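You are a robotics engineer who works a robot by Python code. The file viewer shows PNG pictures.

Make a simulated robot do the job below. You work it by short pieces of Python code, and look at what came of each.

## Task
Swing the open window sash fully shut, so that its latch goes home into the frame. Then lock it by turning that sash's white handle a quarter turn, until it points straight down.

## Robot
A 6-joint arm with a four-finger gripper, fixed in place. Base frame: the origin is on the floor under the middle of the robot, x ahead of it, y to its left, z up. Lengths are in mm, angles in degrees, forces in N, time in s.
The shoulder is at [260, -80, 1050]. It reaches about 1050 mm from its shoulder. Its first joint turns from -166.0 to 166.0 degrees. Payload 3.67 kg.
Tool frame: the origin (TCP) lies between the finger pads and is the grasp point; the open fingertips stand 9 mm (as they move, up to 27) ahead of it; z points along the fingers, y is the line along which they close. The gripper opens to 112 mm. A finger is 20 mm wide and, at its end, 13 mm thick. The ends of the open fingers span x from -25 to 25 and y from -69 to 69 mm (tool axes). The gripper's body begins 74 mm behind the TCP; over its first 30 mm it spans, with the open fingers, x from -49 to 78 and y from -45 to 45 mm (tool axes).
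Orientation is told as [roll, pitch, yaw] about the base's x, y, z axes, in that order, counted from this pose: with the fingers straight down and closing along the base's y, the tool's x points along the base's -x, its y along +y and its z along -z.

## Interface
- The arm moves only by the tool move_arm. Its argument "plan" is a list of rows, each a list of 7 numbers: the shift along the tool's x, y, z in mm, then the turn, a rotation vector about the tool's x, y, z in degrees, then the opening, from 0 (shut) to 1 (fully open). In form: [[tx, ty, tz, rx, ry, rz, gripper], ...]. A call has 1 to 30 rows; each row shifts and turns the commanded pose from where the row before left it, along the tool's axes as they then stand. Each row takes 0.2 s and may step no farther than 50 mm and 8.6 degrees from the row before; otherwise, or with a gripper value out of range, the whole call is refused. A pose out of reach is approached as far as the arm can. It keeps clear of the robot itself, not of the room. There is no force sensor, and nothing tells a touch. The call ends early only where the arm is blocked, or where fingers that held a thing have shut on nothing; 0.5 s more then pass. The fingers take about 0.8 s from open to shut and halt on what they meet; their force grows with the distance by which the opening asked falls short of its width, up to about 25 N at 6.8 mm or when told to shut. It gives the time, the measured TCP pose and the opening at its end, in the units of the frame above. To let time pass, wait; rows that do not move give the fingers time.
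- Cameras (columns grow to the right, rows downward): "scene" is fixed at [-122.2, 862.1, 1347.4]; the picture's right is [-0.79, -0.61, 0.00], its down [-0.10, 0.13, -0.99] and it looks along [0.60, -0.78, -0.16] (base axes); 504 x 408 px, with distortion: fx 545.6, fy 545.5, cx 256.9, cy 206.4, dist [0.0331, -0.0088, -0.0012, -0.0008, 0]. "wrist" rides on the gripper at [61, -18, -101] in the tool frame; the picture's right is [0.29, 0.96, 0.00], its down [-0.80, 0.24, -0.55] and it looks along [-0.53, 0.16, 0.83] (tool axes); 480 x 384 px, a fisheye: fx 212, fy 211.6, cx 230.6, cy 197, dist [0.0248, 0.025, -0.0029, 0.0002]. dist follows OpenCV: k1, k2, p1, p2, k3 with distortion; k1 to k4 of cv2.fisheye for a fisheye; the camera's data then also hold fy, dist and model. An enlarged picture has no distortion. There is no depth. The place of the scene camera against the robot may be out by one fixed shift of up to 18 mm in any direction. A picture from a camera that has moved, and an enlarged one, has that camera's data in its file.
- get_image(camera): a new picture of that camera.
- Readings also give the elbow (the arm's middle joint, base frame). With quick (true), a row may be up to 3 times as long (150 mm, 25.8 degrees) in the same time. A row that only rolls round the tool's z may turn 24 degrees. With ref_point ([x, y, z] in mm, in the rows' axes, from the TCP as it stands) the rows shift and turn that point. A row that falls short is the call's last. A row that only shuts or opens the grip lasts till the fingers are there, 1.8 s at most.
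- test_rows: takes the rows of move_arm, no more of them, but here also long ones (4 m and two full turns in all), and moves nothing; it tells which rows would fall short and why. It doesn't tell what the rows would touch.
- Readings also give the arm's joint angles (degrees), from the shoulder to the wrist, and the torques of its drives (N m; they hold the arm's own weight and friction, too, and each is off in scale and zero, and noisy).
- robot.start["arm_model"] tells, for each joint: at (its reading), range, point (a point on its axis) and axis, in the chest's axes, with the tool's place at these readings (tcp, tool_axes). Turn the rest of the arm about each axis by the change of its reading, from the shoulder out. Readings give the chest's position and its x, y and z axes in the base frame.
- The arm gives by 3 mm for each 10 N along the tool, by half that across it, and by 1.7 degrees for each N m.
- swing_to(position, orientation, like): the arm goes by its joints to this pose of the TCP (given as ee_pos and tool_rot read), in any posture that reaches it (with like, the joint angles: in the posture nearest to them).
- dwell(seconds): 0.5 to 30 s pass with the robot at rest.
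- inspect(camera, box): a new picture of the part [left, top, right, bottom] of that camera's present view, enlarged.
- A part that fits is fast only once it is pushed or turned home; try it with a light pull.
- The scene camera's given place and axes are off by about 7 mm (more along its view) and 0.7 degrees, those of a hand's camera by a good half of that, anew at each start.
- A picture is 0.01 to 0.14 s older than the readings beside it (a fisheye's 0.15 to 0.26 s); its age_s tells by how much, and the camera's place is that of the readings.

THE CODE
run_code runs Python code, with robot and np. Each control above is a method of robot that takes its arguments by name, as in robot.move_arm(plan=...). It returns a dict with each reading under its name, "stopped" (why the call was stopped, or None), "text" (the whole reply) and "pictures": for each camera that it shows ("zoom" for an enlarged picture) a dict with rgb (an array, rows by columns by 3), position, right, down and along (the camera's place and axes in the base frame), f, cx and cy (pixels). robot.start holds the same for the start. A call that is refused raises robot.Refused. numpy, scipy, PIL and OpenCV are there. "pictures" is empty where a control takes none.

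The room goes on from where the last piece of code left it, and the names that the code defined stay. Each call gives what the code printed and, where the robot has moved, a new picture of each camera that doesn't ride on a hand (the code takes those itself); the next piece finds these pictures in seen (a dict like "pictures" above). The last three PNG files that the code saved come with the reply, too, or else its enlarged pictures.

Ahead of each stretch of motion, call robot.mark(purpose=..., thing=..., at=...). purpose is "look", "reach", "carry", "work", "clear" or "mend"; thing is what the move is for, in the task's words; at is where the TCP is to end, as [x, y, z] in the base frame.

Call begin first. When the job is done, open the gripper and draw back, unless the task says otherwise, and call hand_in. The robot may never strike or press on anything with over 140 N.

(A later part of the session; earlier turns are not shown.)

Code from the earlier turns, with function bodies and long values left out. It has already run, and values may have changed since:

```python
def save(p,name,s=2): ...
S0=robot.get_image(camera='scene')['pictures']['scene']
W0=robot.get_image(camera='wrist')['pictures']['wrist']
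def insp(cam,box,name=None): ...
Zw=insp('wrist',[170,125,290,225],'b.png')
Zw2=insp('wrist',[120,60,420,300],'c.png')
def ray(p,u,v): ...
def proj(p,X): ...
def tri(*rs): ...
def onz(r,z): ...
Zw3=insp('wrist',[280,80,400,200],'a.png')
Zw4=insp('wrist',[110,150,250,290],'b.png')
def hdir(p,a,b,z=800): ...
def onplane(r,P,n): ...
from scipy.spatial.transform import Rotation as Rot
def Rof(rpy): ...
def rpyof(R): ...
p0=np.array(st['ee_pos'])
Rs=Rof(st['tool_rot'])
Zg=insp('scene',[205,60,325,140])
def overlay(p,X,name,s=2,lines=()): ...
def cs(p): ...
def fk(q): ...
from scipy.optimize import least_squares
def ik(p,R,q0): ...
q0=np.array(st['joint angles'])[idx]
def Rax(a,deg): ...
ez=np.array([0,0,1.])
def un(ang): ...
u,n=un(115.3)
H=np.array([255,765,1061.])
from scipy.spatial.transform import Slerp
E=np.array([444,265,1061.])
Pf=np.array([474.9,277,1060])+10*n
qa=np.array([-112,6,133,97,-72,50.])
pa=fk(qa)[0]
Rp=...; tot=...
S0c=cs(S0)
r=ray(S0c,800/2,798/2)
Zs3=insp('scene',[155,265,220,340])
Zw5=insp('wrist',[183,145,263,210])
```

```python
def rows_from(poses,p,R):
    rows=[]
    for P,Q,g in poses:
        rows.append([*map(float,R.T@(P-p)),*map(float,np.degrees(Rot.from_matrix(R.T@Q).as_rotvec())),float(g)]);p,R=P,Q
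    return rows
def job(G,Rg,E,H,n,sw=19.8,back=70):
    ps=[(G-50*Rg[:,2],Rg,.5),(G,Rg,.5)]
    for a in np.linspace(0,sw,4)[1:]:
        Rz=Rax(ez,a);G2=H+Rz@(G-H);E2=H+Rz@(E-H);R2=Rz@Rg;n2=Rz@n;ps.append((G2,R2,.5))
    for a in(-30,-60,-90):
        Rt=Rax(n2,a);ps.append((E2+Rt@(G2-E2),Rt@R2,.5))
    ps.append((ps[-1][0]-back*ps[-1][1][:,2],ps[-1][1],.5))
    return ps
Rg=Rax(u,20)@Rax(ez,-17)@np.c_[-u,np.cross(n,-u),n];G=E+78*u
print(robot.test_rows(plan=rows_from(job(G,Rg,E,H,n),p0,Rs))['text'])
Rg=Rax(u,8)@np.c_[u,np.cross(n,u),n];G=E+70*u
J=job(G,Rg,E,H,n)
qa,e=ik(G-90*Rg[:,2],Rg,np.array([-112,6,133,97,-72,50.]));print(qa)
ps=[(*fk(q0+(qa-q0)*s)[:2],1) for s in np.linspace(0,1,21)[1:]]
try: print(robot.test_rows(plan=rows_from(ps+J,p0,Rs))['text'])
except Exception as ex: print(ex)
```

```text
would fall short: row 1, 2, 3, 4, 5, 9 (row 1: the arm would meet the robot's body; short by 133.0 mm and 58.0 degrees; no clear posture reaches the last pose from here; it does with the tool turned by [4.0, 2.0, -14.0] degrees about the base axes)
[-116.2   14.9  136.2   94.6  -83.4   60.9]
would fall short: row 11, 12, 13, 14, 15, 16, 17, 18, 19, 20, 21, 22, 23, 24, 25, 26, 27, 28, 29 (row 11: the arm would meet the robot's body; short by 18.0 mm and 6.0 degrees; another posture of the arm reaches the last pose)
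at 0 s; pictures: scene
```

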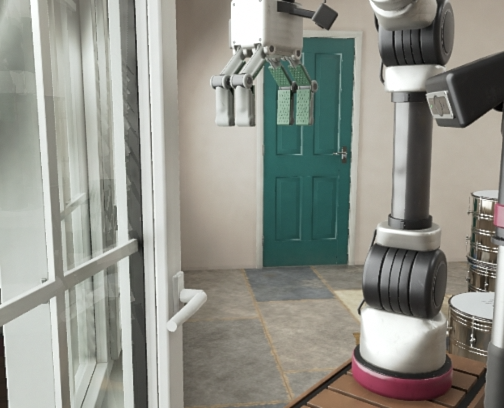

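```python
print('mast foot',onz(ray(W0,235,9),845))
for px in[(497,400),(499,240),(428,85),(440,103),(460,127),(500,55)]:
    o,d=ray(S0c,*px);print(px,[(o+d*(y-o[1])/d[1]).round(0) for y in(200,240,300)])
Z=insp('wrist',[130,0,330,130]);save(Z,'a.png')
Z=insp('scene',[380,0,504,260]);save(Z,'b.png')
for pitch in (0,15,30):
  for sgn in(1,-1):
    Rg=Rax(u,pitch)@np.c_[sgn*u,np.cross(n,sgn*u),n];G=E+70*u
    J=job(G,Rg,E,H,n)
    for k in(0,1,4,7,8):
        print(pitch,sgn,k,robot.test_rows(plan=rows_from([J[k]],p0,Rs))['text'])
```

```text
mast foot [ 73.7 238.8 845. ]
(497, 400) [array([  25.,  200., 1003.]), array([  17.,  240., 1023.]), array([   3.,  300., 1054.])]
(499, 240) [array([  36.,  200., 1198.]), array([  26.,  240., 1207.]), array([  12.,  300., 1219.])]
(428, 85) [array([ 128.,  200., 1377.]), array([ 113.,  240., 1375.]), array([  91.,  300., 1371.])]
(440, 103) [array([ 113.,  200., 1355.]), array([  98.,  240., 1354.]), array([  77.,  300., 1353.])]
(460, 127) [array([  87.,  200., 1327.]), array([  75.,  240., 1328.]), array([  56.,  300., 1329.])]
(500, 55) [array([  49.,  200., 1406.]), array([  39.,  240., 1402.]), array([  23.,  300., 1396.])]
{'position': array([ 238.2,  275.7, 1438.6]), 'right': array([-0.3,  1. ,  0. ]), 'down': array([0.8, 0.2, 0.6]), 'along': array([ 0.5,  0.2, -0.8]), 'f': 343.0, 'cx': 241.5, 'cy': 533.0, 'age_s': 0.189} (480, 480, 3)
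{'position': array([-122.2,  862.1, 1347.4]), 'right': array([-0.8, -0.6,  0. ]), 'down': array([-0.1,  0.1, -1. ]), 'along': array([ 0.6, -0.8, -0.2]), 'f': 861.6, 'cx': 101.3, 'cy': 323.6, 'age_s': 0.072} (408, 504, 3)
0 1 0 would fall short: row 1 (row 1: joint 6 at its end (1 is at the shoulder); short by 137.0 mm and 51.0 degrees; another posture of the arm reaches the last pose)
0 1 1 would fall short: row 1 (row 1: joint 6 at its end (1 is at the shoulder); short by 140.0 mm and 50.0 degrees; another posture of the arm reaches the last pose)
0 1 4 would fall short: row 1 (row 1: joint 6 at its end (1 is at the shoulder); short by 168.0 mm and 42.0 degrees; another posture of the arm reaches the last pose)
0 1 7 would fall short: row 1 (row 1: joint 3 at its end (1 is at the shoulder); short by 185.0 mm and 39.0 degrees; another posture of the arm reaches the last pose)
0 1 8 would fall short: row 1 (row 1: joint 3 at its end (1 is at the shoulder); short by 192.0 mm and 44.0 degrees; no clear posture reaches the last pose from here; it does with the tool turned by [0.0, 0.0, -15.0] degrees about the base axes)
0 -1 0 would fall short: row 1 (row 1: the arm would meet the robot's body; short by 180.0 mm and 86.0 degrees; another posture of the arm reaches the last pose)
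0 -1 1 would fall short: row 1 (row 1: the arm would meet the robot's body; short by 179.0 mm and 80.0 degrees; another posture of the arm reaches the last pose)
0 -1 4 would fall short: row 1 (row 1: joint 3, 4 at its end (1 is at the shoulder); short by 5.0 mm and 2.0 degrees; another posture of the arm reaches the last pose)
0 -1 7 would fall short: row 1 (row 1: joint 3 at its end (1 is at the shoulder); short by 58.0 mm and 19.0 degrees; no clear posture reaches the last pose from here; it does with the tool turned by [0.0, 0.0, 15.0] degrees about the base axes)
0 -1 8 would fall short: row 1 (row 1: joint 3 at its end (1 is at the shoulder); short by 127.0 mm and 44.0 degrees; no clear posture reaches the last pose from here; it does with the tool turned by [-8.0, 7.0, -11.0] degrees about the base axes)
15 1 0 would fall short: row 1 (row 1: joint 6 at its end (1 is at the shoulder); short by 115.0 mm and 41.0 degrees; another posture of the arm reaches the last pose)
15 1 1 would fall short: row 1 (row 1: joint 6 at its end (1 is at the shoulder); short by 125.0 mm and 40.0 degrees; another posture of the arm reaches the last pose)
15 1 4 would fall short: row 1 (row 1: joint 6 at its end (1 is at the shoulder); short by 138.0 mm and 31.0 degrees; another posture of the arm reaches the last pose)
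15 1 7 would fall short: row 1 (row 1: joint 3 at its end (1 is at the shoulder); short by 148.0 mm and 30.0 degrees; another posture of the arm reaches the last pose)
15 1 8 would fall short: row 1 (row 1: joint 3 at its end (1 is at the shoulder); short by 162.0 mm and 36.0 degrees; another posture of the arm reaches the last pose)
15 -1 0 would fall short: row 1 (row 1: the arm would meet the robot's body; short by 160.0 mm and 76.0 degrees; another posture of the arm reaches the last pose)
15 -1 1 would fall short: row 1 (row 1: joint 3 at its end (1 is at the shoulder); short by 39.0 mm and 16.0 degrees; another posture of the arm reaches the last pose)
15 -1 4 every row is in reach
15 -1 7 would fall short: row 1 (row 1: joint 3 at its end (1 is at the shoulder); short by 138.0 mm and 48.0 degrees; another posture of the arm reaches the last pose)
15 -1 8 would fall short: row 1 (row 1: joint 3 at its end (1 is at the shoulder); short by 211.0 mm and 79.0 degrees; no clear posture reaches the last pose from here; it does with the tool turned by [0.0, 0.0, -15.0] degrees about the base axes)
30 1 0 would fall short: row 1 (row 1: joint 6 at its end (1 is at the shoulder); short by 92.0 mm and 31.0 degrees; another posture of the arm reaches the last pose)
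30 1 1 would fall short: row 1 (row 1: joint 6 at its end (1 is at the shoulder); short by 104.0 mm and 30.0 degrees; another posture of the arm reaches the last pose)
30 1 4 would fall short: row 1 (row 1: joint 6 at its end (1 is at the shoulder); short by 99.0 mm and 18.0 degrees; another posture of the arm reaches the last pose)
30 1 7 would fall short: row 1 (row 1: joint 6 at its end (1 is at the shoulder); short by 41.0 mm and 8.0 degrees; another posture of the arm reaches the last pose)
30 1 8 would fall short: row 1 (row 1: joint 3 at its end (1 is at the shoulder); short by 96.0 mm and 21.0 degrees; another posture of the arm reaches the last pose)
30 -1 0 would fall short: row 1 (row 1: the arm would meet the robot's body; short by 132.0 mm and 63.0 degrees; another posture of the arm reaches the last pose)
30 -1 1 would fall short: row 1 (row 1: joint 3 at its end (1 is at the shoulder); short by 22.0 mm and 9.0 degrees; another posture of the arm reaches the last pose)
30 -1 4 every row is in reach
30 -1 7 would fall short: row 1 (row 1: joint 6 at its end (1 is at the shoulder); short by 255.0 mm and 94.0 degrees; another posture of the arm reaches the last pose)
30 -1 8 would fall short: row 1 (row 1: joint 6 at its end (1 is at the shoulder); short by 239.0 mm and 96.0 degrees; another posture of the arm reaches the last pose)
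at 0 s; pictures: scene, a.png, b.png
```

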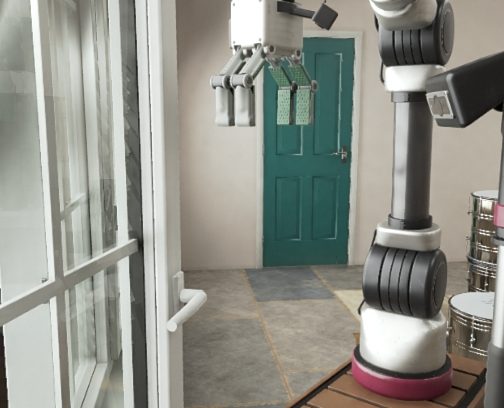

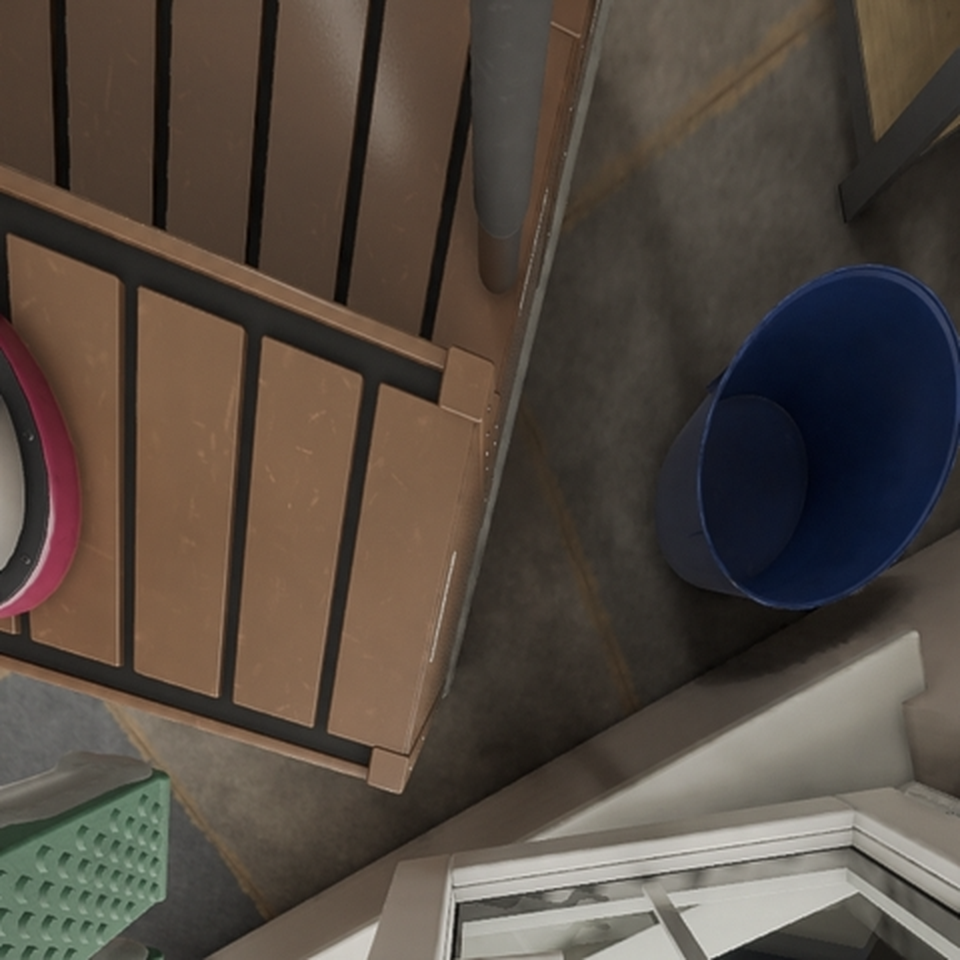

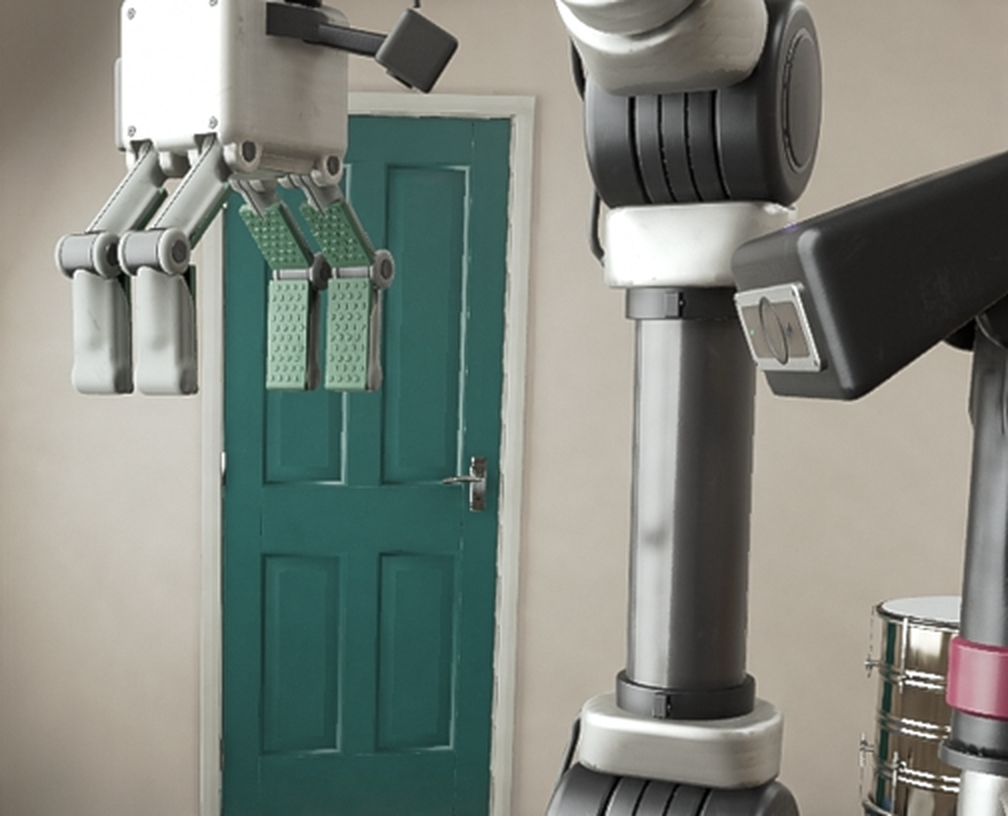

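```python
HP=np.array([[x,y,z] for x in(-25,25) for y,z in((-69,9),(69,9),(-80,-45),(80,-45),(-40,25),(40,25))]+[[x,y,-74] for x in(-49,78) for y in(-45,45)]+[[100,-18,-110]])
def clear(p,R): return ((Pf-(p+HP@R.T))@n).min()
for yaw,pitch in[(-17,20),(-15,25),(-20,20)]:
    Rg=Rax(u,pitch)@Rax(ez,yaw)@np.c_[-u,np.cross(n,-u),n];G=E+78*u
    J=job(G,Rg,E,H,n)
    qa,e=ik(G-60*Rg[:,2],Rg,np.array([-98,21,156,-108,89,87.]));print(yaw,pitch,qa)
    ps=[(*fk(q0+(qa-q0)*s)[:2],1) for s in np.linspace(0,1,11)[1:]]
    if yaw==-17:
        for p,R,g in ps:print(p,clear(p,R).round(0))
    print(robot.test_rows(plan=rows_from(ps+J,p0,Rs))['text'])
```

```text
-17 20 [-112.3   14.3  139.9  -68.3   79.1   58.6]
[ 314.9  298.4 1302.7] 90.0
[ 329.5  302.2 1269.5] 85.0
[ 342.6  305.1 1240.2] 80.0
[ 353.8  307.9 1214.1] 71.0
[ 362.3  311.2 1190.7] 62.0
[ 367.8  315.2 1169.1] 51.0
[ 369.8  319.7 1148.1] 44.0
[ 368.1  324.  1126.9] 42.0
[ 362.9  327.3 1104.6] 45.0
[ 354.4  328.3 1080.6] 54.0
would fall short: row 19 (row 19: joint 5 at its end (1 is at the shoulder); short by 58.0 mm and 0.0 degrees; no clear posture reaches the last pose from here; it does with the tool turned by [4.0, 2.0, -14.0] degrees about the base axes)
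-15 25 [-111.4   10.6  140.2  -67.3   74.9   53.5]
every row is in reach
-20 20 [-112.1   16.   137.4  -65.8   81.    57.4]
would fall short: row 18, 19 (row 18: joint 5 at its end (1 is at the shoulder); short by 6.0 mm and 4.0 degrees; no clear posture reaches the last pose from here; it does with the tool turned by [-1.0, 11.0, -10.0] degrees about the base axes)
at 0 s; pictures: scene
```

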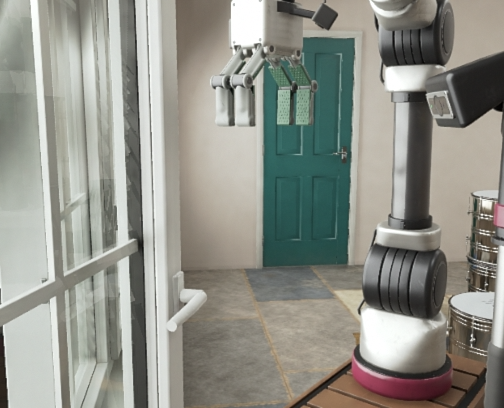

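```python
for yaw,pitch,s_ in[(-15,25,78),(-13,25,80),(-12,28,80),(-15,22,80)]:
    Rg=Rax(u,pitch)@Rax(ez,yaw)@np.c_[-u,np.cross(n,-u),n];G=E+s_*u-4*Rg[:,2]
    J=job(G,Rg,E,H,n);q=np.array([-98,21,156,-108,89,87.]);out=[]
    for p,R,g in J:q,e=ik(p,R,q);out.append(q)
    out=np.array(out);print(yaw,pitch,'el',out[:,2],'j4',out[:,3].min().round(),'j5',out[:,4].round())
yaw,pitch=-14,25
Rg=Rax(u,pitch)@Rax(ez,yaw)@np.c_[-u,np.cross(n,-u),n];G=E+80*u-4*Rg[:,2]
def ease(N,a=0.2):
    t=(np.arange(N)+.5)/N;v=np.minimum(1,np.minimum(t,1-t)/a);return np.cumsum(v)/v.sum()
PG=G-58*Rg[:,2]
sl=Slerp([0,1],Rot.from_matrix([Rs,Rg]))
C1=p0+np.array([25,8,-150]);C2=PG+np.array([-12,0,60])
ps=[];q=q0
for s in ease(21,.15):
    p=(1-s)**3*p0+3*(1-s)**2*s*C1+3*(1-s)*s*s*C2+s**3*PG
    ps.append((p,sl(s**1.15).as_matrix(),1-.55*min(1,s*1.3)))
    q,e=ik(p,ps[-1][1],q);print(p,q.round(),clear(p,ps[-1][1]).round())
rw=np.array(rows_from(ps,p0,Rs));print(np.linalg.norm(rw[:,:3],axis=1).max(),np.linalg.norm(rw[:,3:6],axis=1).max())
print(robot.test_rows(plan=rows_from(ps+job(G,Rg,E,H,n),p0,Rs))['text'])
```

```text
-15 25 el [140.5 142.4 144.1 143.  139.2 139.1 139.6 140.3 146.4] j4 -135.0 j5 [ 74.  70.  63.  55.  48.  69.  90. 111. 114.]
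-13 25 el [141.8 143.4 145.  143.7 139.5 139.6 140.1 140.8 147. ] j4 -135.0 j5 [ 73.  68.  61.  54.  47.  67.  88. 108. 112.]
-12 28 el [141.6 143.3 144.7 143.2 138.9 138.8 139.3 140.1 145.7] j4 -130.0 j5 [ 71.  66.  58.  50.  42.  64.  85. 106. 109.]
-15 22 el [141.  142.8 144.7 143.7 139.8 139.9 140.5 141.  147.7] j4 -139.0 j5 [ 76.  72.  65.  58.  52.  72.  92. 112. 117.]
[ 300.8  294.2 1333.5] [-95.  -5.  87.  -0.  98.  94.] 97.0
[ 302.7  294.9 1321.9] [-95.  -5.  88.  -1.  97.  93.] 96.0
[ 305.9  296.2 1303.5] [-95.  -4.  91.  -3.  96.  90.] 95.0
[ 309.9  298.1 1282. ] [-96.  -3.  94.  -5.  94.  87.] 95.0
[ 313.6  300.2 1262.2] [-97.  -2.  97.  -8.  93.  84.] 96.0
[ 317.3  302.5 1244. ] [-99.  -1. 100. -11.  92.  80.] 97.0
[ 320.8  305.  1227.3] [-100.    0.  102.  -14.   91.   77.] 100.0
[ 324.1  307.5 1211.9] [-101.    1.  104.  -17.   89.   74.] 101.0
[ 327.4  310.  1197.6] [-102.    2.  107.  -21.   88.   72.] 94.0
[ 330.5  312.5 1184.5] [-104.    3.  110.  -24.   87.   69.] 87.0
[ 333.5  315.  1172.2] [-105.    4.  112.  -28.   86.   67.] 79.0
[ 336.3  317.4 1160.7] [-106.    5.  115.  -32.   85.   64.] 72.0
[ 339.1  319.7 1149.8] [-107.    6.  118.  -36.   83.   62.] 66.0
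[ 341.7  321.7 1139.5] [-108.    7.  121.  -40.   82.   60.] 61.0
[ 344.2  323.5 1129.5] [-109.    8.  124.  -45.   81.   58.] 57.0
[ 346.6  325.1 1119.8] [-110.    8.  128.  -49.   79.   57.] 55.0
[ 348.9  326.3 1110.2] [-111.    9.  131.  -54.   78.   56.] 53.0
[ 351.1  327.1 1100.5] [-111.    9.  135.  -60.   76.   55.] 53.0
[ 352.8  327.5 1092.8] [-112.   10.  138.  -64.   75.   54.] 53.0
[ 353.8  327.6 1088. ] [-112.   10.  140.  -67.   75.   54.] 53.0
[ 354.1  327.6 1086.4] [-112.   10.  141.  -68.   75.   54.] 53.0
21.939218990715403 7.585478373951522
would fall short: row 13, 14, 15, 16, 17, 18, 19, 20, 21, 22, 30 (row 13: the arm would meet the robot's body; short by 12.0 mm and 7.0 degrees; no clear posture reaches the last pose from here; it does with the tool turned by [3.0, 1.0, -15.0] degrees about the base axes)
at 0 s; pictures: scene
```

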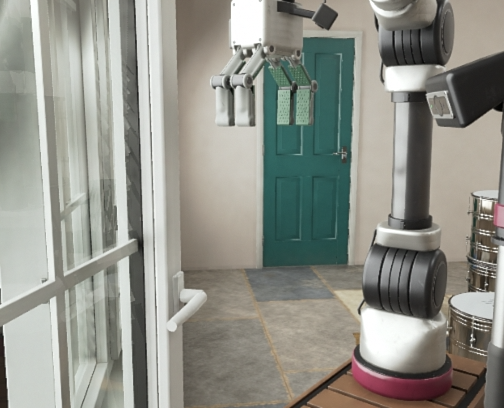

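```python
yaw,pitch=-13.5,26
Rg=Rax(u,pitch)@Rax(ez,yaw)@np.c_[-u,np.cross(n,-u),n];G=E+80*u-4*Rg[:,2];PG=G-56*Rg[:,2]
qa,e=ik(PG,Rg,np.array([-110,10,140,-68,75,54.]))
off=p0-fk(q0)[0]
def clear2(p,R,g):
    w=56*g
    HP=np.array([[x,y,z] for x in(-25,25) for y,z in((-w-13,27-18*g**3),(w+13,27-18*g**3),(-w-24,-25),(w+24,-25))]+[[x,y,-74] for x in(-49,78) for y in(-45,45)]+[[100,-18,-110]])
    X=p+HP@R.T;D=X-E;D=D-np.outer(D@u,u)
    return ((Pf-X)@n).min().round(),np.linalg.norm(D,axis=1).min().round()
ps=[]
for s in ease(22,.15):
    w=np.array([s**1.35,s,1-(1-s)**1.25,s**1.1,s,s])
    q=q0+(qa-q0)*w;p,R,P=fk(q);g=1-.55*min(1,s*1.4)
    ps.append((p+off*(1-s),R,g));print(p,q.round(),P[5].round(),clear2(p,R,g))
rw=np.array(rows_from(ps,p0,Rs));print(np.linalg.norm(rw[:,:3],axis=1).max(),np.linalg.norm(rw[:,3:6],axis=1).max())
print(robot.test_rows(plan=rows_from(ps+job(G,Rg,E,H,n,back=40)[1:],p0,Rs))['text'])
print(robot.test_rows(plan=rows_from([(p+[-12,0,0],R,g) for p,R,g in ps],p0,Rs))['text'])
```

```text
[ 300.4  292.8 1335.8] [-95.  -5.  86.  -0.  99.  94.] [ 300.  294. 1502.] (np.float64(98.0), np.float64(273.0))
[ 304.5  293.2 1324.5] [-95.  -4.  88.  -1.  98.  93.] [ 300.  298. 1491.] (np.float64(95.0), np.float64(260.0))
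[ 311.6  293.2 1306.5] [-95.  -4.  91.  -4.  97.  92.] [ 300.  304. 1472.] (np.float64(91.0), np.float64(238.0))
[ 321.   292.5 1284. ] [-96.  -3.  94.  -7.  96.  89.] [ 299.  311. 1448.] (np.float64(87.0), np.float64(212.0))
[ 330.3  291.  1263.1] [-96.  -2.  98. -10.  95.  87.] [ 298.  316. 1424.] (np.float64(83.0), np.float64(187.0))
[ 339.3  289.2 1243.8] [-97.  -2. 101. -14.  93.  85.] [ 296.  320. 1402.] (np.float64(81.0), np.float64(164.0))
[ 347.9  287.2 1226.1] [-98.  -1. 105. -17.  92.  83.] [ 294.  323. 1379.] (np.float64(80.0), np.float64(143.0))
[ 356.   285.4 1209.9] [-99.  -0. 108. -21.  90.  80.] [ 291.  325. 1358.] (np.float64(78.0), np.float64(124.0))
[ 363.4  283.9 1195.2] [-99.   1. 111. -24.  89.  78.] [ 287.  326. 1337.] (np.float64(75.0), np.float64(106.0))
[ 370.   283.  1181.8] [-100.    1.  114.  -28.   88.   76.] [ 283.  326. 1317.] (np.float64(71.0), np.float64(91.0))
[ 375.7  282.8 1169.6] [-101.    2.  118.  -32.   86.   74.] [ 278.  326. 1298.] (np.float64(62.0), np.float64(77.0))
[ 380.3  283.5 1158.4] [-102.    3.  121.  -35.   85.   72.] [ 273.  325. 1279.] (np.float64(54.0), np.float64(64.0))
[ 383.7  285.  1148. ] [-103.    4.  124.  -39.   84.   69.] [ 268.  323. 1261.] (np.float64(47.0), np.float64(53.0))
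[ 385.7  287.5 1138.3] [-104.    5.  126.  -43.   82.   67.] [ 261.  320. 1244.] (np.float64(42.0), np.float64(43.0))
[ 386.2  290.9 1129.2] [-105.    5.  129.  -47.   81.   65.] [ 255.  317. 1228.] (np.float64(39.0), np.float64(34.0))
[ 385.   295.3 1120.4] [-106.    6.  132.  -51.   79.   63.] [ 248.  314. 1212.] (np.float64(37.0), np.float64(27.0))
[ 382.1  300.5 1111.9] [-107.    7.  134.  -55.   78.   60.] [ 240.  310. 1198.] (np.float64(37.0), np.float64(24.0))
[ 377.2  306.8 1103.6] [-108.    8.  137.  -59.   77.   58.] [ 231.  307. 1184.] (np.float64(38.0), np.float64(27.0))
[ 370.3  314.1 1095.6] [-110.    8.  139.  -63.   75.   56.] [ 222.  303. 1171.] (np.float64(42.0), np.float64(34.0))
[ 363.4  320.7 1090.1] [-110.    9.  140.  -66.   74.   54.] [ 215.  301. 1163.] (np.float64(47.0), np.float64(41.0))
[ 358.3  325.5 1087.3] [-111.    9.  141.  -67.   74.   53.] [ 210.  300. 1159.] (np.float64(50.0), np.float64(46.0))
[ 356.4  327.6 1086.6] [-111.    9.  141.  -68.   73.   53.] [ 208.  300. 1158.] (np.float64(51.0), np.float64(47.0))
24.25146106891207 7.378439309152451
every row is in reach
every row is in reach
at 0 s; pictures: scene
```

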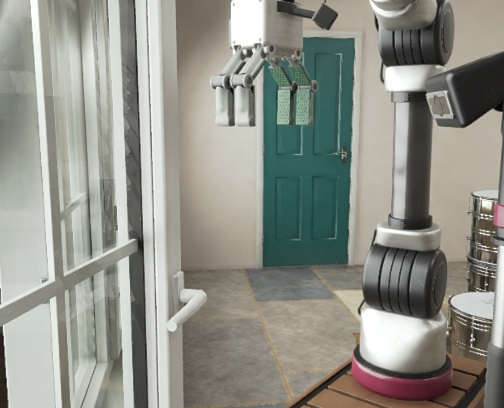

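```python
ss=ease(22,.15);cands={}
for b in(0,0.25,0.5):
    pp=[]
    for s,(p,R,g) in zip(ss,ps):
        f=(p[2]-p0[2])/(PG[2]-p0[2]);L=p0+(PG-p0)*f
        pp.append((L+b*(p-L),R,g))
    cands[b]=pp
    print(b,np.array([clear2(*x) for x in pp]).min(0),robot.test_rows(plan=rows_from(pp,p0,Rs))['text'],'|',robot.test_rows(plan=rows_from([(p+[-10,0,0],R,g) for p,R,g in pp],p0,Rs))['text'])
```

```text
0 [51. 41.] would fall short: row 13, 14, 15, 16, 17, 18, 19, 20, 21 (row 13: the arm would meet the robot's body; short by 9.0 mm and 6.0 degrees; another posture of the arm reaches the last pose) | would fall short: row 11, 12, 13, 14, 15, 16, 17, 18, 19, 20, 21 (row 11: the arm would meet the robot's body; short by 4.0 mm and 2.0 degrees; another posture of the arm reaches the last pose)
0.25 [49. 37.] every row is in reach | would fall short: row 13, 14, 15, 16, 17, 18, 19, 20, 21 (row 13: the arm would meet the robot's body; short by 11.0 mm and 7.0 degrees; another posture of the arm reaches the last pose)
0.5 [45. 33.] every row is in reach | every row is in reach
at 0 s; pictures: scene
```

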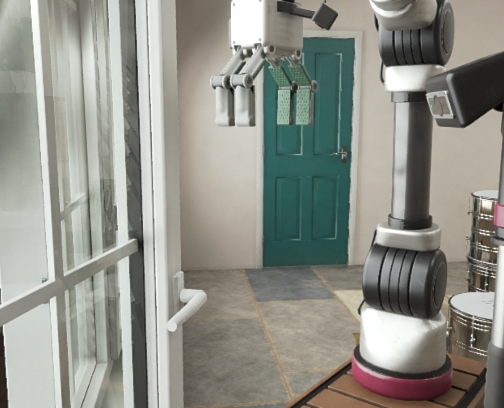

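```python
cmd=[p0.copy(),Rs.copy()];log=[]
def go(poses):
    r=robot.move_arm(plan=rows_from(poses,*cmd));cmd[0],cmd[1]=poses[-1][0].copy(),poses[-1][1].copy()
    log.append((cmd[0].copy(),cmd[1].copy(),r))
    print(r['text']);print('stopped',r['stopped'],'err',np.array(r['ee_pos'])-cmd[0],np.degrees(Rot.from_matrix(Rof(r['tool_rot'])@cmd[1].T).as_rotvec()))
    return r
robot.mark(purpose='reach',thing="the open sash's white handle",at=[float(x) for x in G])
r=go(cands[0.5])
W1=robot.get_image(camera='wrist')['pictures']['wrist']
overlay(W1,[E,E+122*u,E+80*u,E+33*n],'a.png')
```

```text
t: 5.4
ee_pos: [355.5, 327.9, 1089.7]
tool_rot: [-64.6, 6.1, 103.1]
width: 50.9
joint angles: [-111.4, 9.0, 0.0, 140.5, -67.6, 73.9, 52.1]
joint torques: [-1.15, -15.46, -0.41, -6.23, -1.0, 1.54, -0.25]
elbow: [221.0, 18.0, 1461.7]
joints allow a turn about the tool's z of: [120.0, -220.0]
chest position: [262.0, 0.1, 1049.1]
chest axes: [[1.0, 0.0, -0.0009], [0.0, 1.0, -0.0005], [0.0009, 0.0005, 1.0]]
stopped None err [-0.9  0.3  3.1] [-0.2 -0.  -0. ]
at 5 s; pictures: scene, a.png
```

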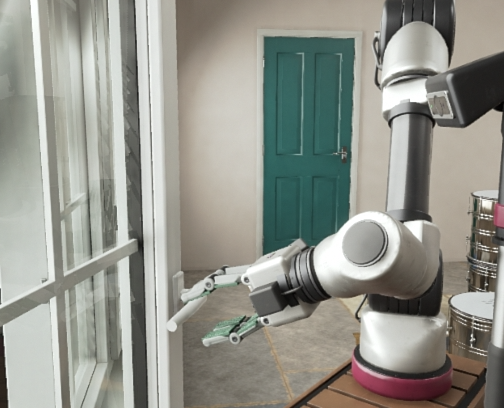

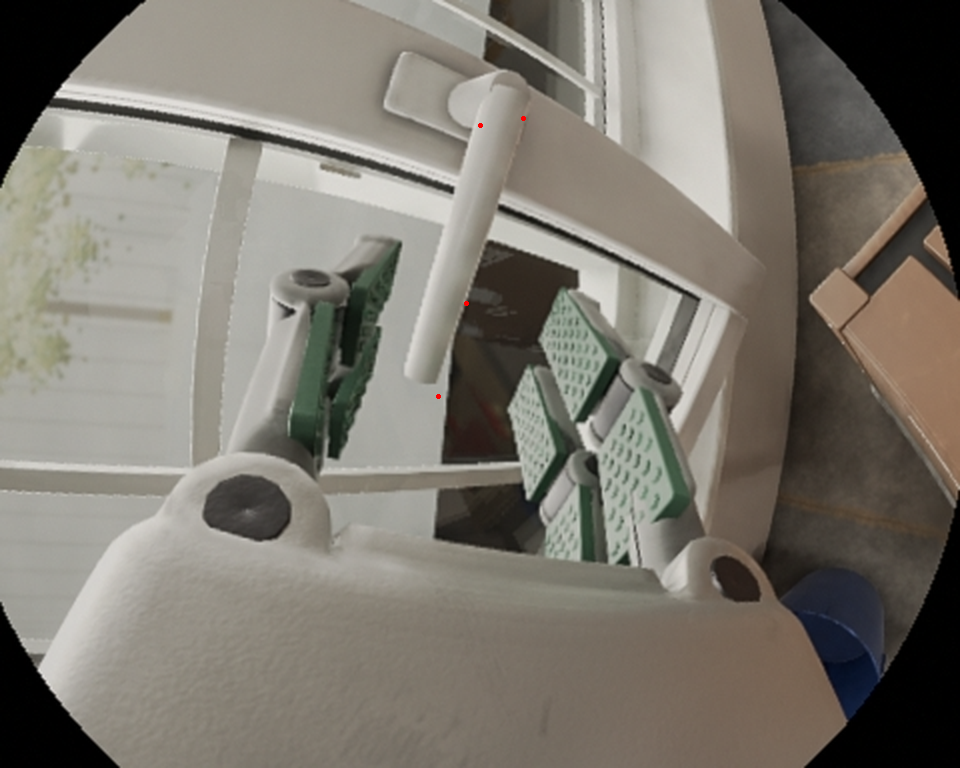

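```python
def insp(cam,box,name=None):
    p=robot.inspect(camera=cam,box=box)['pictures']['zoom']
    if name: save(p,name)
    return p
Y1=insp('wrist',[185,15,280,95],'a.png')
Y2=insp('wrist',[140,60,300,210],'b.png')
Y3=insp('scene',[155,255,275,360],'c.png')
```

```text
at 5 s; pictures: a.png, b.png, c.png
```

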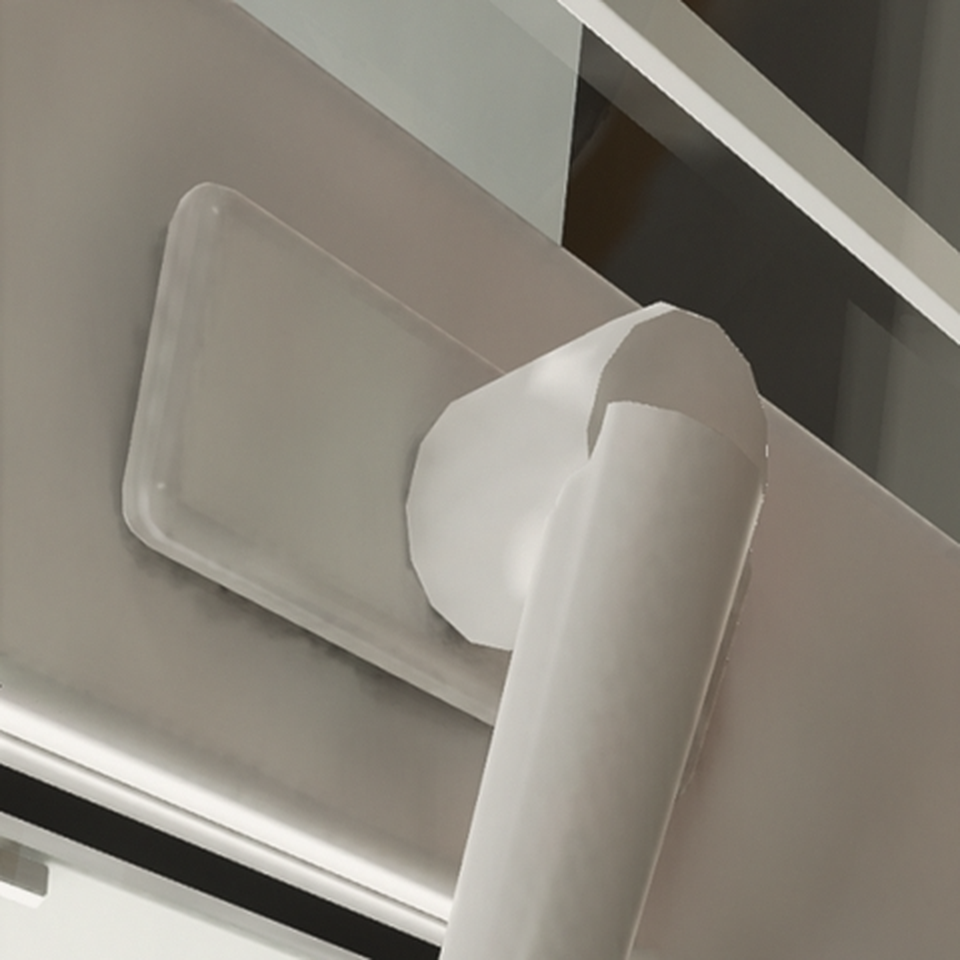

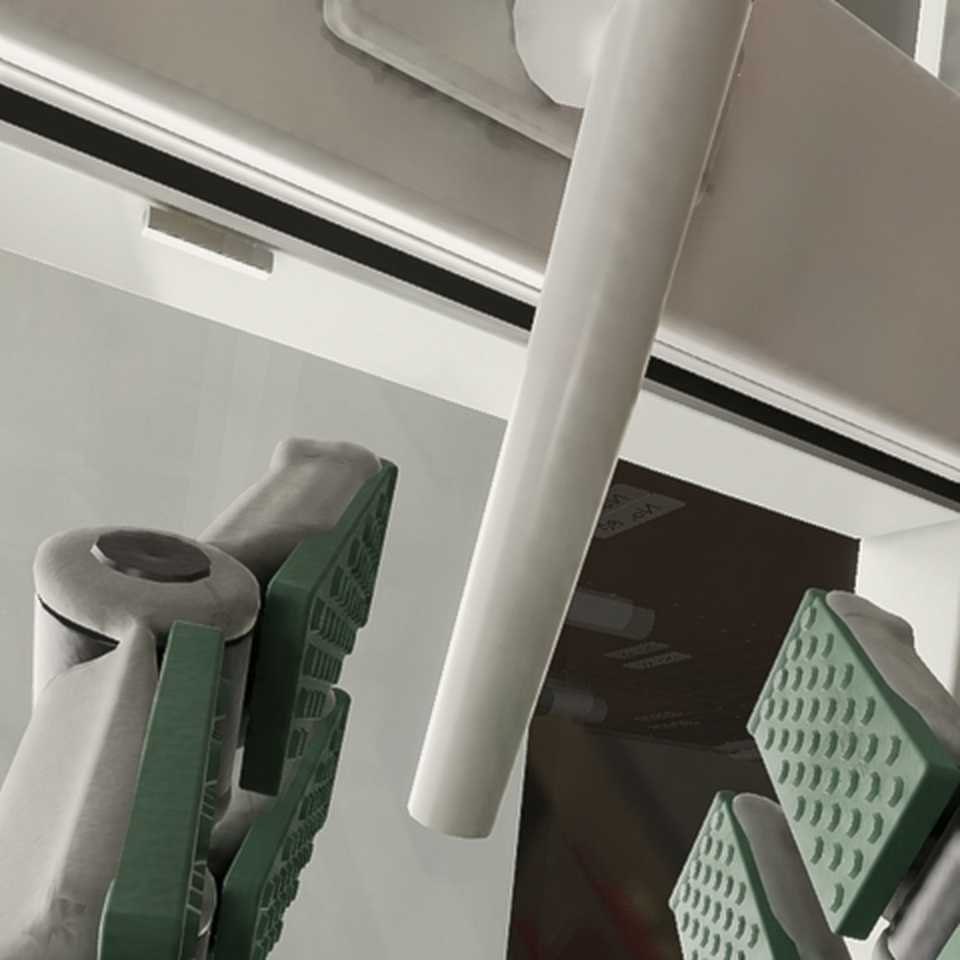

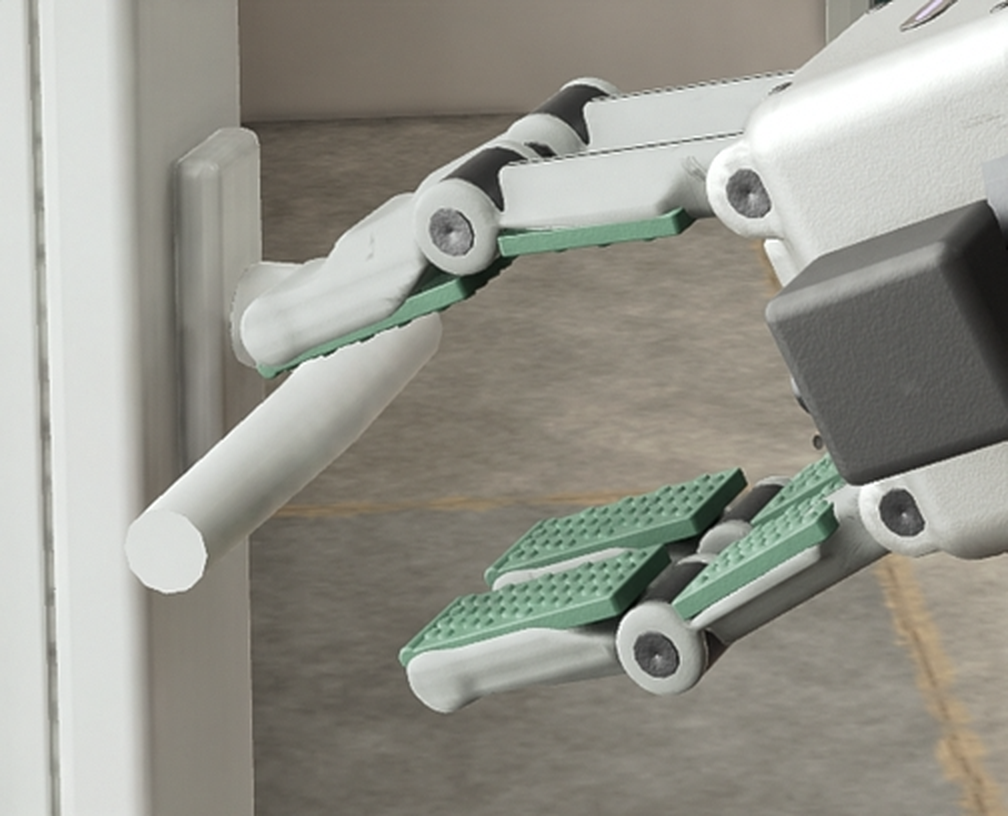

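```python
r1=log[-1][2];p1=np.array(r1['ee_pos']);R1=Rof(r1['tool_rot'])
CT=np.array([[0.29,0.96,0],[-0.80,0.24,-0.55],[-0.53,0.16,0.83]]).T
def adj(p,c):
    q=dict(p);M=np.c_[p['right'],p['down'],p['along']]
    q['position']=np.array(p['position'])+M@c[:3];M2=M@Rot.from_rotvec(np.radians(c[3:])).as_matrix()
    q['right'],q['down'],q['along']=M2.T;return q
h=lambda a,b:(a/2-.25,b/2-.25)
obs={'elbow':[(Y1,'w',h(678,428),.4),(Zw5,'w',h(133,425),.8),(Zs3,'s',h(668,340),1)],
'base':[(Y1,'w',h(500,522),.7),(Zw5,'w',h(186,585),1),(Zs3,'s',h(447,331),1)],
'tip':[(Y2,'w',h(449,820),.5),(Zw5,'w',h(860,346),.8),(Zs3,'s',h(330,661),.5)],
'pl1':[(Y1,'w',h(215,210),.7),(Zw5,'w',h(100,712),1),(Zs3,'s',h(452,82),1)],
'pl2':[(Y1,'w',h(160,486),.7),(Zw5,'w',h(243,700),1),(Zs3,'s',h(397,125),1)],
'corner':[(Y2,'w',h(860,538),2),(Zw5,'w',h(622,681),2)],
}
names=list(obs)
known=[(W0,'w',h(*px),p0+Rs@np.array(X)) for px,X in[((285,232),(25,-56,9)),((662,341),(25,56,9)),((281,295),(5,-56,9)),((276,329),(-5,-56,9)),((273,378),(-25,-56,9)),((632,388),(5,56,9)),((617,416),(-5,56,9)),((594,455),(-25,56,9))]]
known+=[(Zg,'s',h(*px),p0+Rs@np.array(X)) for px,X in[((606,616),(25,-56,9)),((866,619),(-25,-56,9)),((424,627),(-25,56,9))]]
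def res(x):
    c={'w':x[:6],'s':x[6:12]};zt=x[12];out=[x[:3]/2.5,x[3:6]/.3,x[6:9]/10,x[9:12]/.5,[(zt-23)/3]]
    for i,nm in enumerate(names):
        X=x[13+3*i:16+3*i]
        for p,k,px,sg in obs[nm]:
            o,d=ray(adj(p,c[k]),*px);out.append(np.cross(X-o,d)/sg)
    kn=known+[(Y3,'s',h(*px),p1+R1@np.array(X)) for px,X in[((262,376),(-25,-25.5,zt)),((400,655),(-25,25.5,zt)),((486,574),(25,25.5,zt))]]
    kn+=[(Y2,'w',h(*px),p1+R1@np.array(X)) for px,X in[((397,466),(25,-25.5,zt)),((810,589),(25,25.5,zt)),((748,724),(5,25.5,zt)),((720,791),(-5,25.5,zt)),((669,900),(-25,25.5,zt))]]
    for p,k,px,X in kn:
        o,d=ray(adj(p,c[k]),*px);out.append(np.cross(X-o,d)/1.)
    return np.concatenate(out)
x0=np.r_[np.zeros(12),23,np.concatenate([tri(*[ray(p,*px) for p,k,px,s in obs[nm]])[0] for nm in names])]
sol=least_squares(res,x0,loss='soft_l1');x=sol.x;cw,csn=x[:6],x[6:12]
print(np.round(x[:13],2).tolist(),np.abs(sol.fun).max(),sol.cost)
PT={nm:x[13+3*i:16+3*i] for i,nm in enumerate(names)}
for i,nm in enumerate(names):print(nm,PT[nm],'wrist only',tri(*[ray(p,*px) for p,k,px,s in obs[nm] if k=='w']))
print(sol.fun[-57:].reshape(-1,3))
```

```text
[-0.57, 2.52, 2.86, -0.3, 0.03, 0.08, -12.05, 3.58, 44.95, -0.08, 0.37, -2.8, 24.03] 54.157391198112805 143.93159753250882
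elbow [ 442.3  261.8 1071.1] wrist only (array([ 433.3,  258.9, 1077.6]), [1.4, 1.4])
base [ 470.7  276.4 1069.5] wrist only (array([ 462.1,  273. , 1075.3]), [1.8, 1.8])
tip [ 393.5  371.7 1070.9] wrist only (array([ 390.5,  368.1, 1072.9]), [3.2, 3.2])
pl1 [ 478.7  268.4 1101.8] wrist only (array([ 470.2,  265.2, 1106.2]), [1.3, 1.3])
pl2 [ 469.4  288.3 1102.1] wrist only (array([ 461.9,  285.2, 1106.1]), [2.9, 2.9])
corner [706.3 435.6 683.2] wrist only (array([682.7, 423.4, 711.9]), [5.4, 5.4])
[[ -0.7  -0.3  -0.1]
 [  0.4  -0.1   0.1]
 [  0.2   0.9  -0.2]
 [ -0.3  -0.3  -0.1]
 [ -0.2   1.3  -0.6]
 [ -0.4   1.2   0.6]
 [ -0.   -0.1  -0.1]
 [  0.3   1.3   1.1]
 [  0.1  -0.7  54.2]
 [ -1.6  -0.7 -26.8]
 [  1.3   1.5 -27.1]
 [ -0.4  -1.1   1.3]
 [ -1.8  -1.1  -1. ]
 [  6.8   1.5   8.5]
 [  0.2   0.7   1.2]
 [  0.5   0.5   0.7]
 [ -0.1   0.1  -0. ]
 [ -0.    0.4   0.3]
 [ -0.4   0.   -0.2]]
at 5 s; pictures: none, as the robot has not moved
```

```python
known=known[:8]+[(Zg,'s',h(*px),p0+Rs@np.array(X)) for px,X in[((606,616),(-25,-56,9)),((866,619),(25,-56,9)),((424,627),(25,56,9))]]
def res(x):
    c={'w':x[:6],'s':x[6:12]};zt=x[12];out=[x[:3]/2.5,x[3:6]/.3,x[6:9]/10,x[9:12]/.5,[(zt-23)/3]]
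    for i,nm in enumerate(names):
        X=x[13+3*i:16+3*i]
        for p,k,px,sg in obs[nm]:
            o,d=ray(adj(p,c[k]),*px);out.append(np.cross(X-o,d)/sg)
    kn=known+[(Y3,'s',h(*px),p1+R1@np.array(X)) for px,X in[((262,376),(-25,-25.5,zt)),((400,655),(-25,25.5,zt)),((486,574),(5,25.5,zt))]]
    kn+=[(Y2,'w',h(*px),p1+R1@np.array(X)) for px,X in[((397,466),(25,-25.5,zt)),((810,589),(25,25.5,zt)),((748,724),(5,25.5,zt)),((720,791),(-5,25.5,zt)),((669,900),(-25,25.5,zt))]]
    for p,k,px,X in kn:
        o,d=ray(adj(p,c[k]),*px);out.append(np.cross(X-o,d)/1.)
    return np.concatenate(out)
sol=least_squares(res,x0);x=sol.x;cw,csn=x[:6],x[6:12]
print(np.round(x[:13],2).tolist(),np.abs(sol.fun).max(),sol.cost)
PT={nm:x[13+3*i:16+3*i] for i,nm in enumerate(names)};print(PT)
A=lambda p:adj(p,cw);B=lambda p:adj(p,csn)
print('sash',[hdir(A(p),a,b)[0] for p,a,b in[(Zw,(210,122),(478,81)),(Zw,(214,139),(478,100)),(Zw,(146,92),(478,43)),(Zw2,(143,210),(280,190)),(Zw3,(0,281),(163,256))]])
print('wall',[hdir(A(p),a,b)[0] for p,a,b in[(Zw3,(0,213),(214,98)),(Zw,(0,157),(275,0)),(Zw3,(0,159),(280,0)),(Zw,(259,317),(474,220)),(Zw4,(135,257),(270,194))]])
for ang in (115,115.3,115.6):
    u,n=un(ang);P=PT['base']+9*n
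    for nm,p,px in [('free bottom',Zw,(144,92)),('stile in',Zw,(205,84)),('hinge bottom',Zw3,(198,224)),('hinge stile in',Zw3,(150,231)),('hinge knuckle',Zw3,(212,225))]:
        X=onplane(ray(A(p),*px),P,n);print(ang,nm,X.round(1),((X-P)@u).round(1))
u,n=un(115.3)
for k in PT:print(k,np.array([(PT[k]-PT['base'])@u,(PT[k]-PT['base'])@n,PT[k][2]]))
```

```text
[-0.58, 2.83, 2.45, -0.24, 0.01, 0.12, -1.06, 3.63, 27.99, -0.17, 0.19, -0.26, 23.55] 2.7989588742576403 15.305648685282083
{'elbow': array([ 442.1,  261.6, 1071. ]), 'base': array([ 470.6,  276.2, 1069.7]), 'tip': array([ 393.9,  372.2, 1070.5]), 'pl1': array([ 477.5,  268. , 1102.7]), 'pl2': array([ 468.4,  287.9, 1102.9]), 'corner': array([704.4, 434.5, 685.4])}
sash [np.float64(115.48), np.float64(115.29), np.float64(114.95), np.float64(114.98), np.float64(115.51)]
wall [np.float64(134.95), np.float64(135.21), np.float64(135.09), np.float64(134.96), np.float64(135.1)]
115 free bottom [489.8 256.3 688.2] -26.2
115 stile in [465.1 309.3 691.5] 32.3
115 hinge bottom [268.1 731.8 687.9] 498.6
115 hinge stile in [293.6 677.1 687.4] 438.2
115 hinge knuckle [263.5 741.6 701.4] 509.4
115.3 free bottom [490.  256.3 687.7] -26.3
115.3 stile in [464.9 309.2 692.1] 32.3
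115.3 hinge bottom [267.8 726.4 696.9] 493.7
115.3 hinge stile in [293.1 672.9 695.3] 434.5
115.3 hinge knuckle [263.3 735.9 710.3] 504.3
115.6 free bottom [490.1 256.2 687.2] -26.4
115.6 stile in [464.8 309.2 692.7] 32.3
115.6 hinge bottom [267.5 721.  705.7] 489.0
115.6 hinge stile in [292.5 668.7 703. ] 431.0
115.6 hinge knuckle [263.  730.4 719.2] 499.3
elbow [  -1.  -32. 1071.]
base [   0.     0.  1069.7]
tip [ 119.6  -28.3 1070.5]
pl1 [ -10.4    2.7 1102.7]
pl2 [  11.6    3.  1102.9]
corner [ 43.3 279.  685.4]
at 5 s; pictures: none, as the robot has not moved
```

```python
u,n=un(115.2);E=np.array([441.8,262.1,1070.6]);Pf=E+41*n;H=Pf+503*u-5*n
G=E+80*u+1.5*n-4*Rg[:,2]
cmd[0],cmd[1]=p1.copy(),cmd[1]
print(G,H,robot.test_rows(plan=rows_from(job(G,Rg,E,H,n,sw=20.5,back=40)[1:],*cmd))['text'])
robot.mark(purpose='reach',thing="the open sash's white handle",at=[float(x) for x in G])
ps=[(p1+(G-p1)*s,Rg,g) for s,g in((.25,.45),(.6,.45),(.88,.45),(1,.4))]+[(G,Rg,0)]
r=go(ps)
W2=robot.get_image(camera='wrist')['pictures']['wrist']
overlay(A(W2),[E,E+120*u+3.7*n,E+32*n],'a.png')
Y4=insp('scene',[140,255,260,360],'b.png')
```

```text
[ 405.5  334.5 1072.3] [ 260.2  732.6 1070.6] every row is in reach
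t: 7.4
ee_pos: [406.1, 332.9, 1071.3]
tool_rot: [-64.9, 5.5, 103.2]
width: 16.2
joint angles: [-102.5, 10.1, 0.0, 143.2, -76.5, 68.6, 55.0]
joint torques: [-1.16, -13.45, -0.35, -3.97, -0.35, 0.67, -0.53]
elbow: [234.0, 31.2, 1459.2]
joints allow a turn about the tool's z of: [110.0, -220.0]
chest position: [262.0, 0.1, 1049.1]
chest axes: [[1.0, 0.0, -0.0009], [0.0, 1.0, -0.0005], [0.0009, 0.0005, 1.0]]
stopped None err [ 0.6 -1.6 -1. ] [ 0.4 -0.2  0.1]
at 7 s; pictures: scene, a.png, b.png
```

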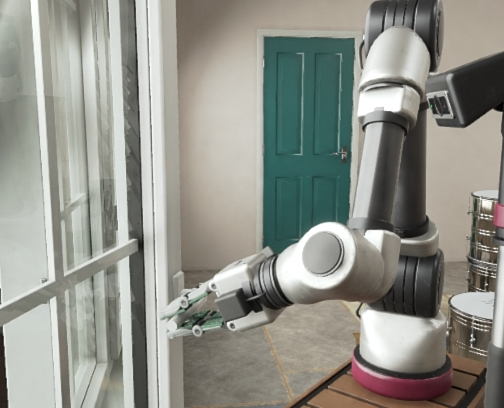

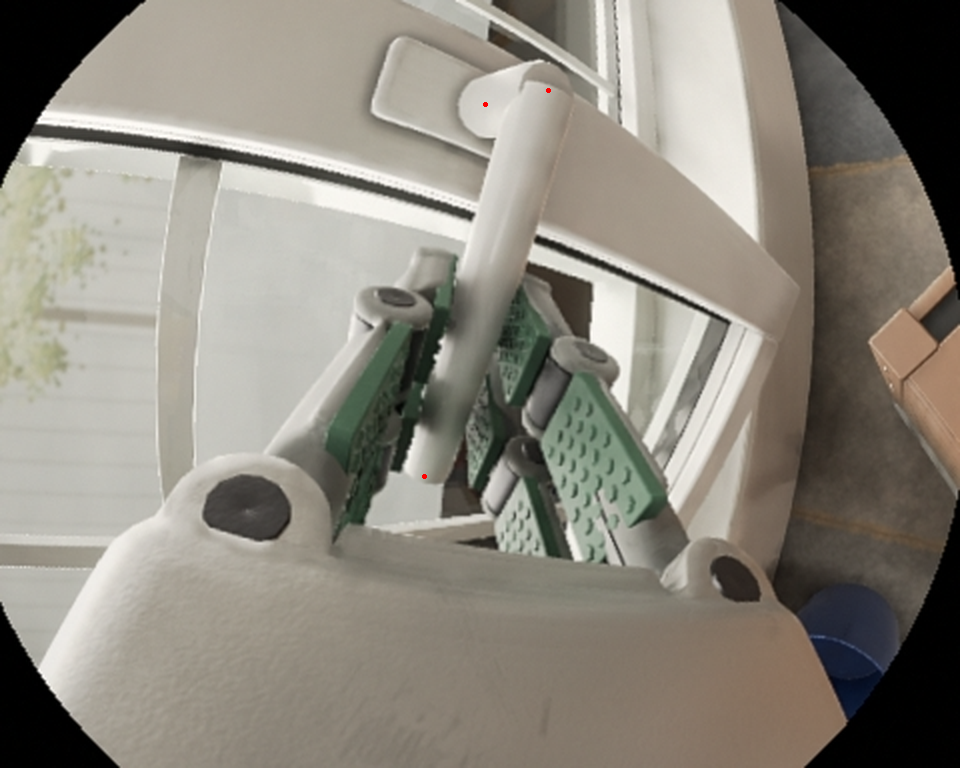

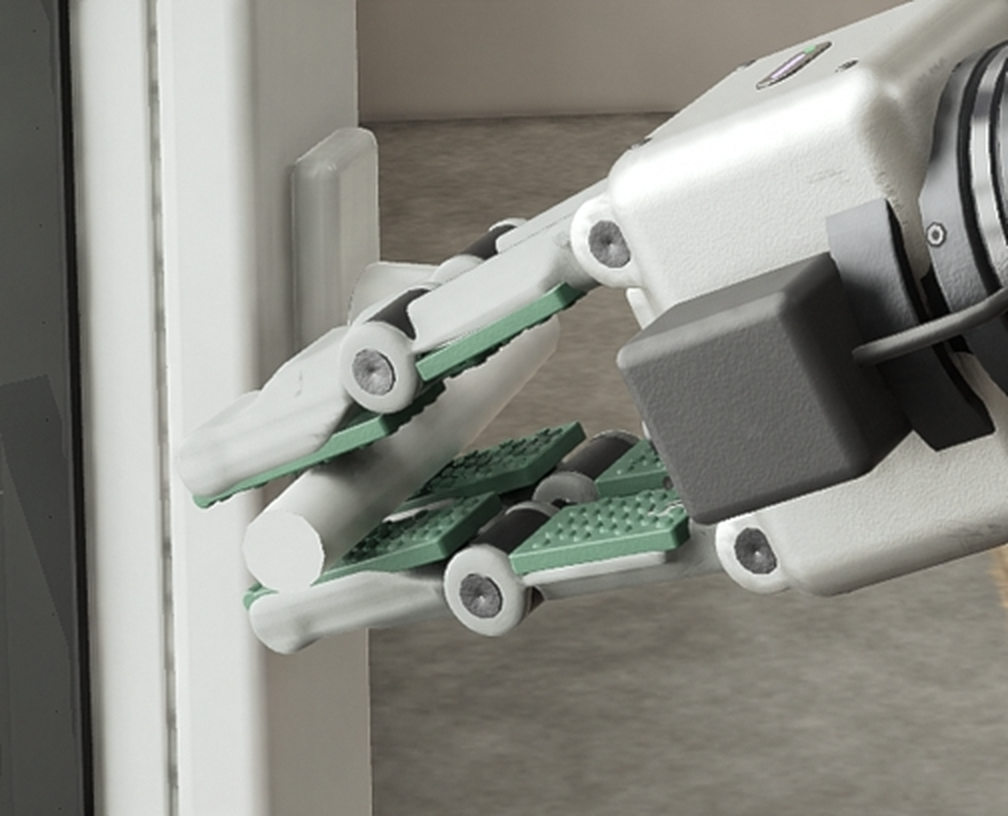

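```python
def sw(a):
    Rz=Rax(ez,a);return H+Rz@(G-H),Rz@Rg,0
robot.mark(purpose='work',thing='the open window sash',at=[float(x) for x in sw(19.9)[0]])
r=go([sw(18.8*s) for s in ease(13,.25)])
W3=robot.get_image(camera='wrist')['pictures']['wrist']
Rz=Rax(ez,18.8)
overlay(A(W3),[H+Rz@(X-H) for X in[E,E+120*u+3.7*n,E+32*n]],'a.png')
Y5=insp('scene',[0,220,160,360],'b.png')
```

```text
t: 10.3
ee_pos: [526.9, 397.4, 1072.1]
tool_rot: [-64.4, 5.5, 121.6]
width: 16.2
joint angles: [-72.9, 10.4, 0.0, 141.5, -120.8, 46.8, 57.4]
joint torques: [-8.38, -16.53, -0.26, -10.65, -3.06, -0.4, -0.45]
elbow: [296.8, 33.4, 1460.1]
joints allow a turn about the tool's z of: [110.0, -230.0]
chest position: [261.7, -0.8, 1048.2]
chest axes: [[1.0, -0.0001, -0.0015], [0.0001, 1.0, 0.0003], [0.0015, -0.0003, 1.0]]
stopped None err [ 0.8 -5.1 -0.2] [ 0.2  0.4 -0.3]
at 10 s; pictures: scene, a.png, b.png
```

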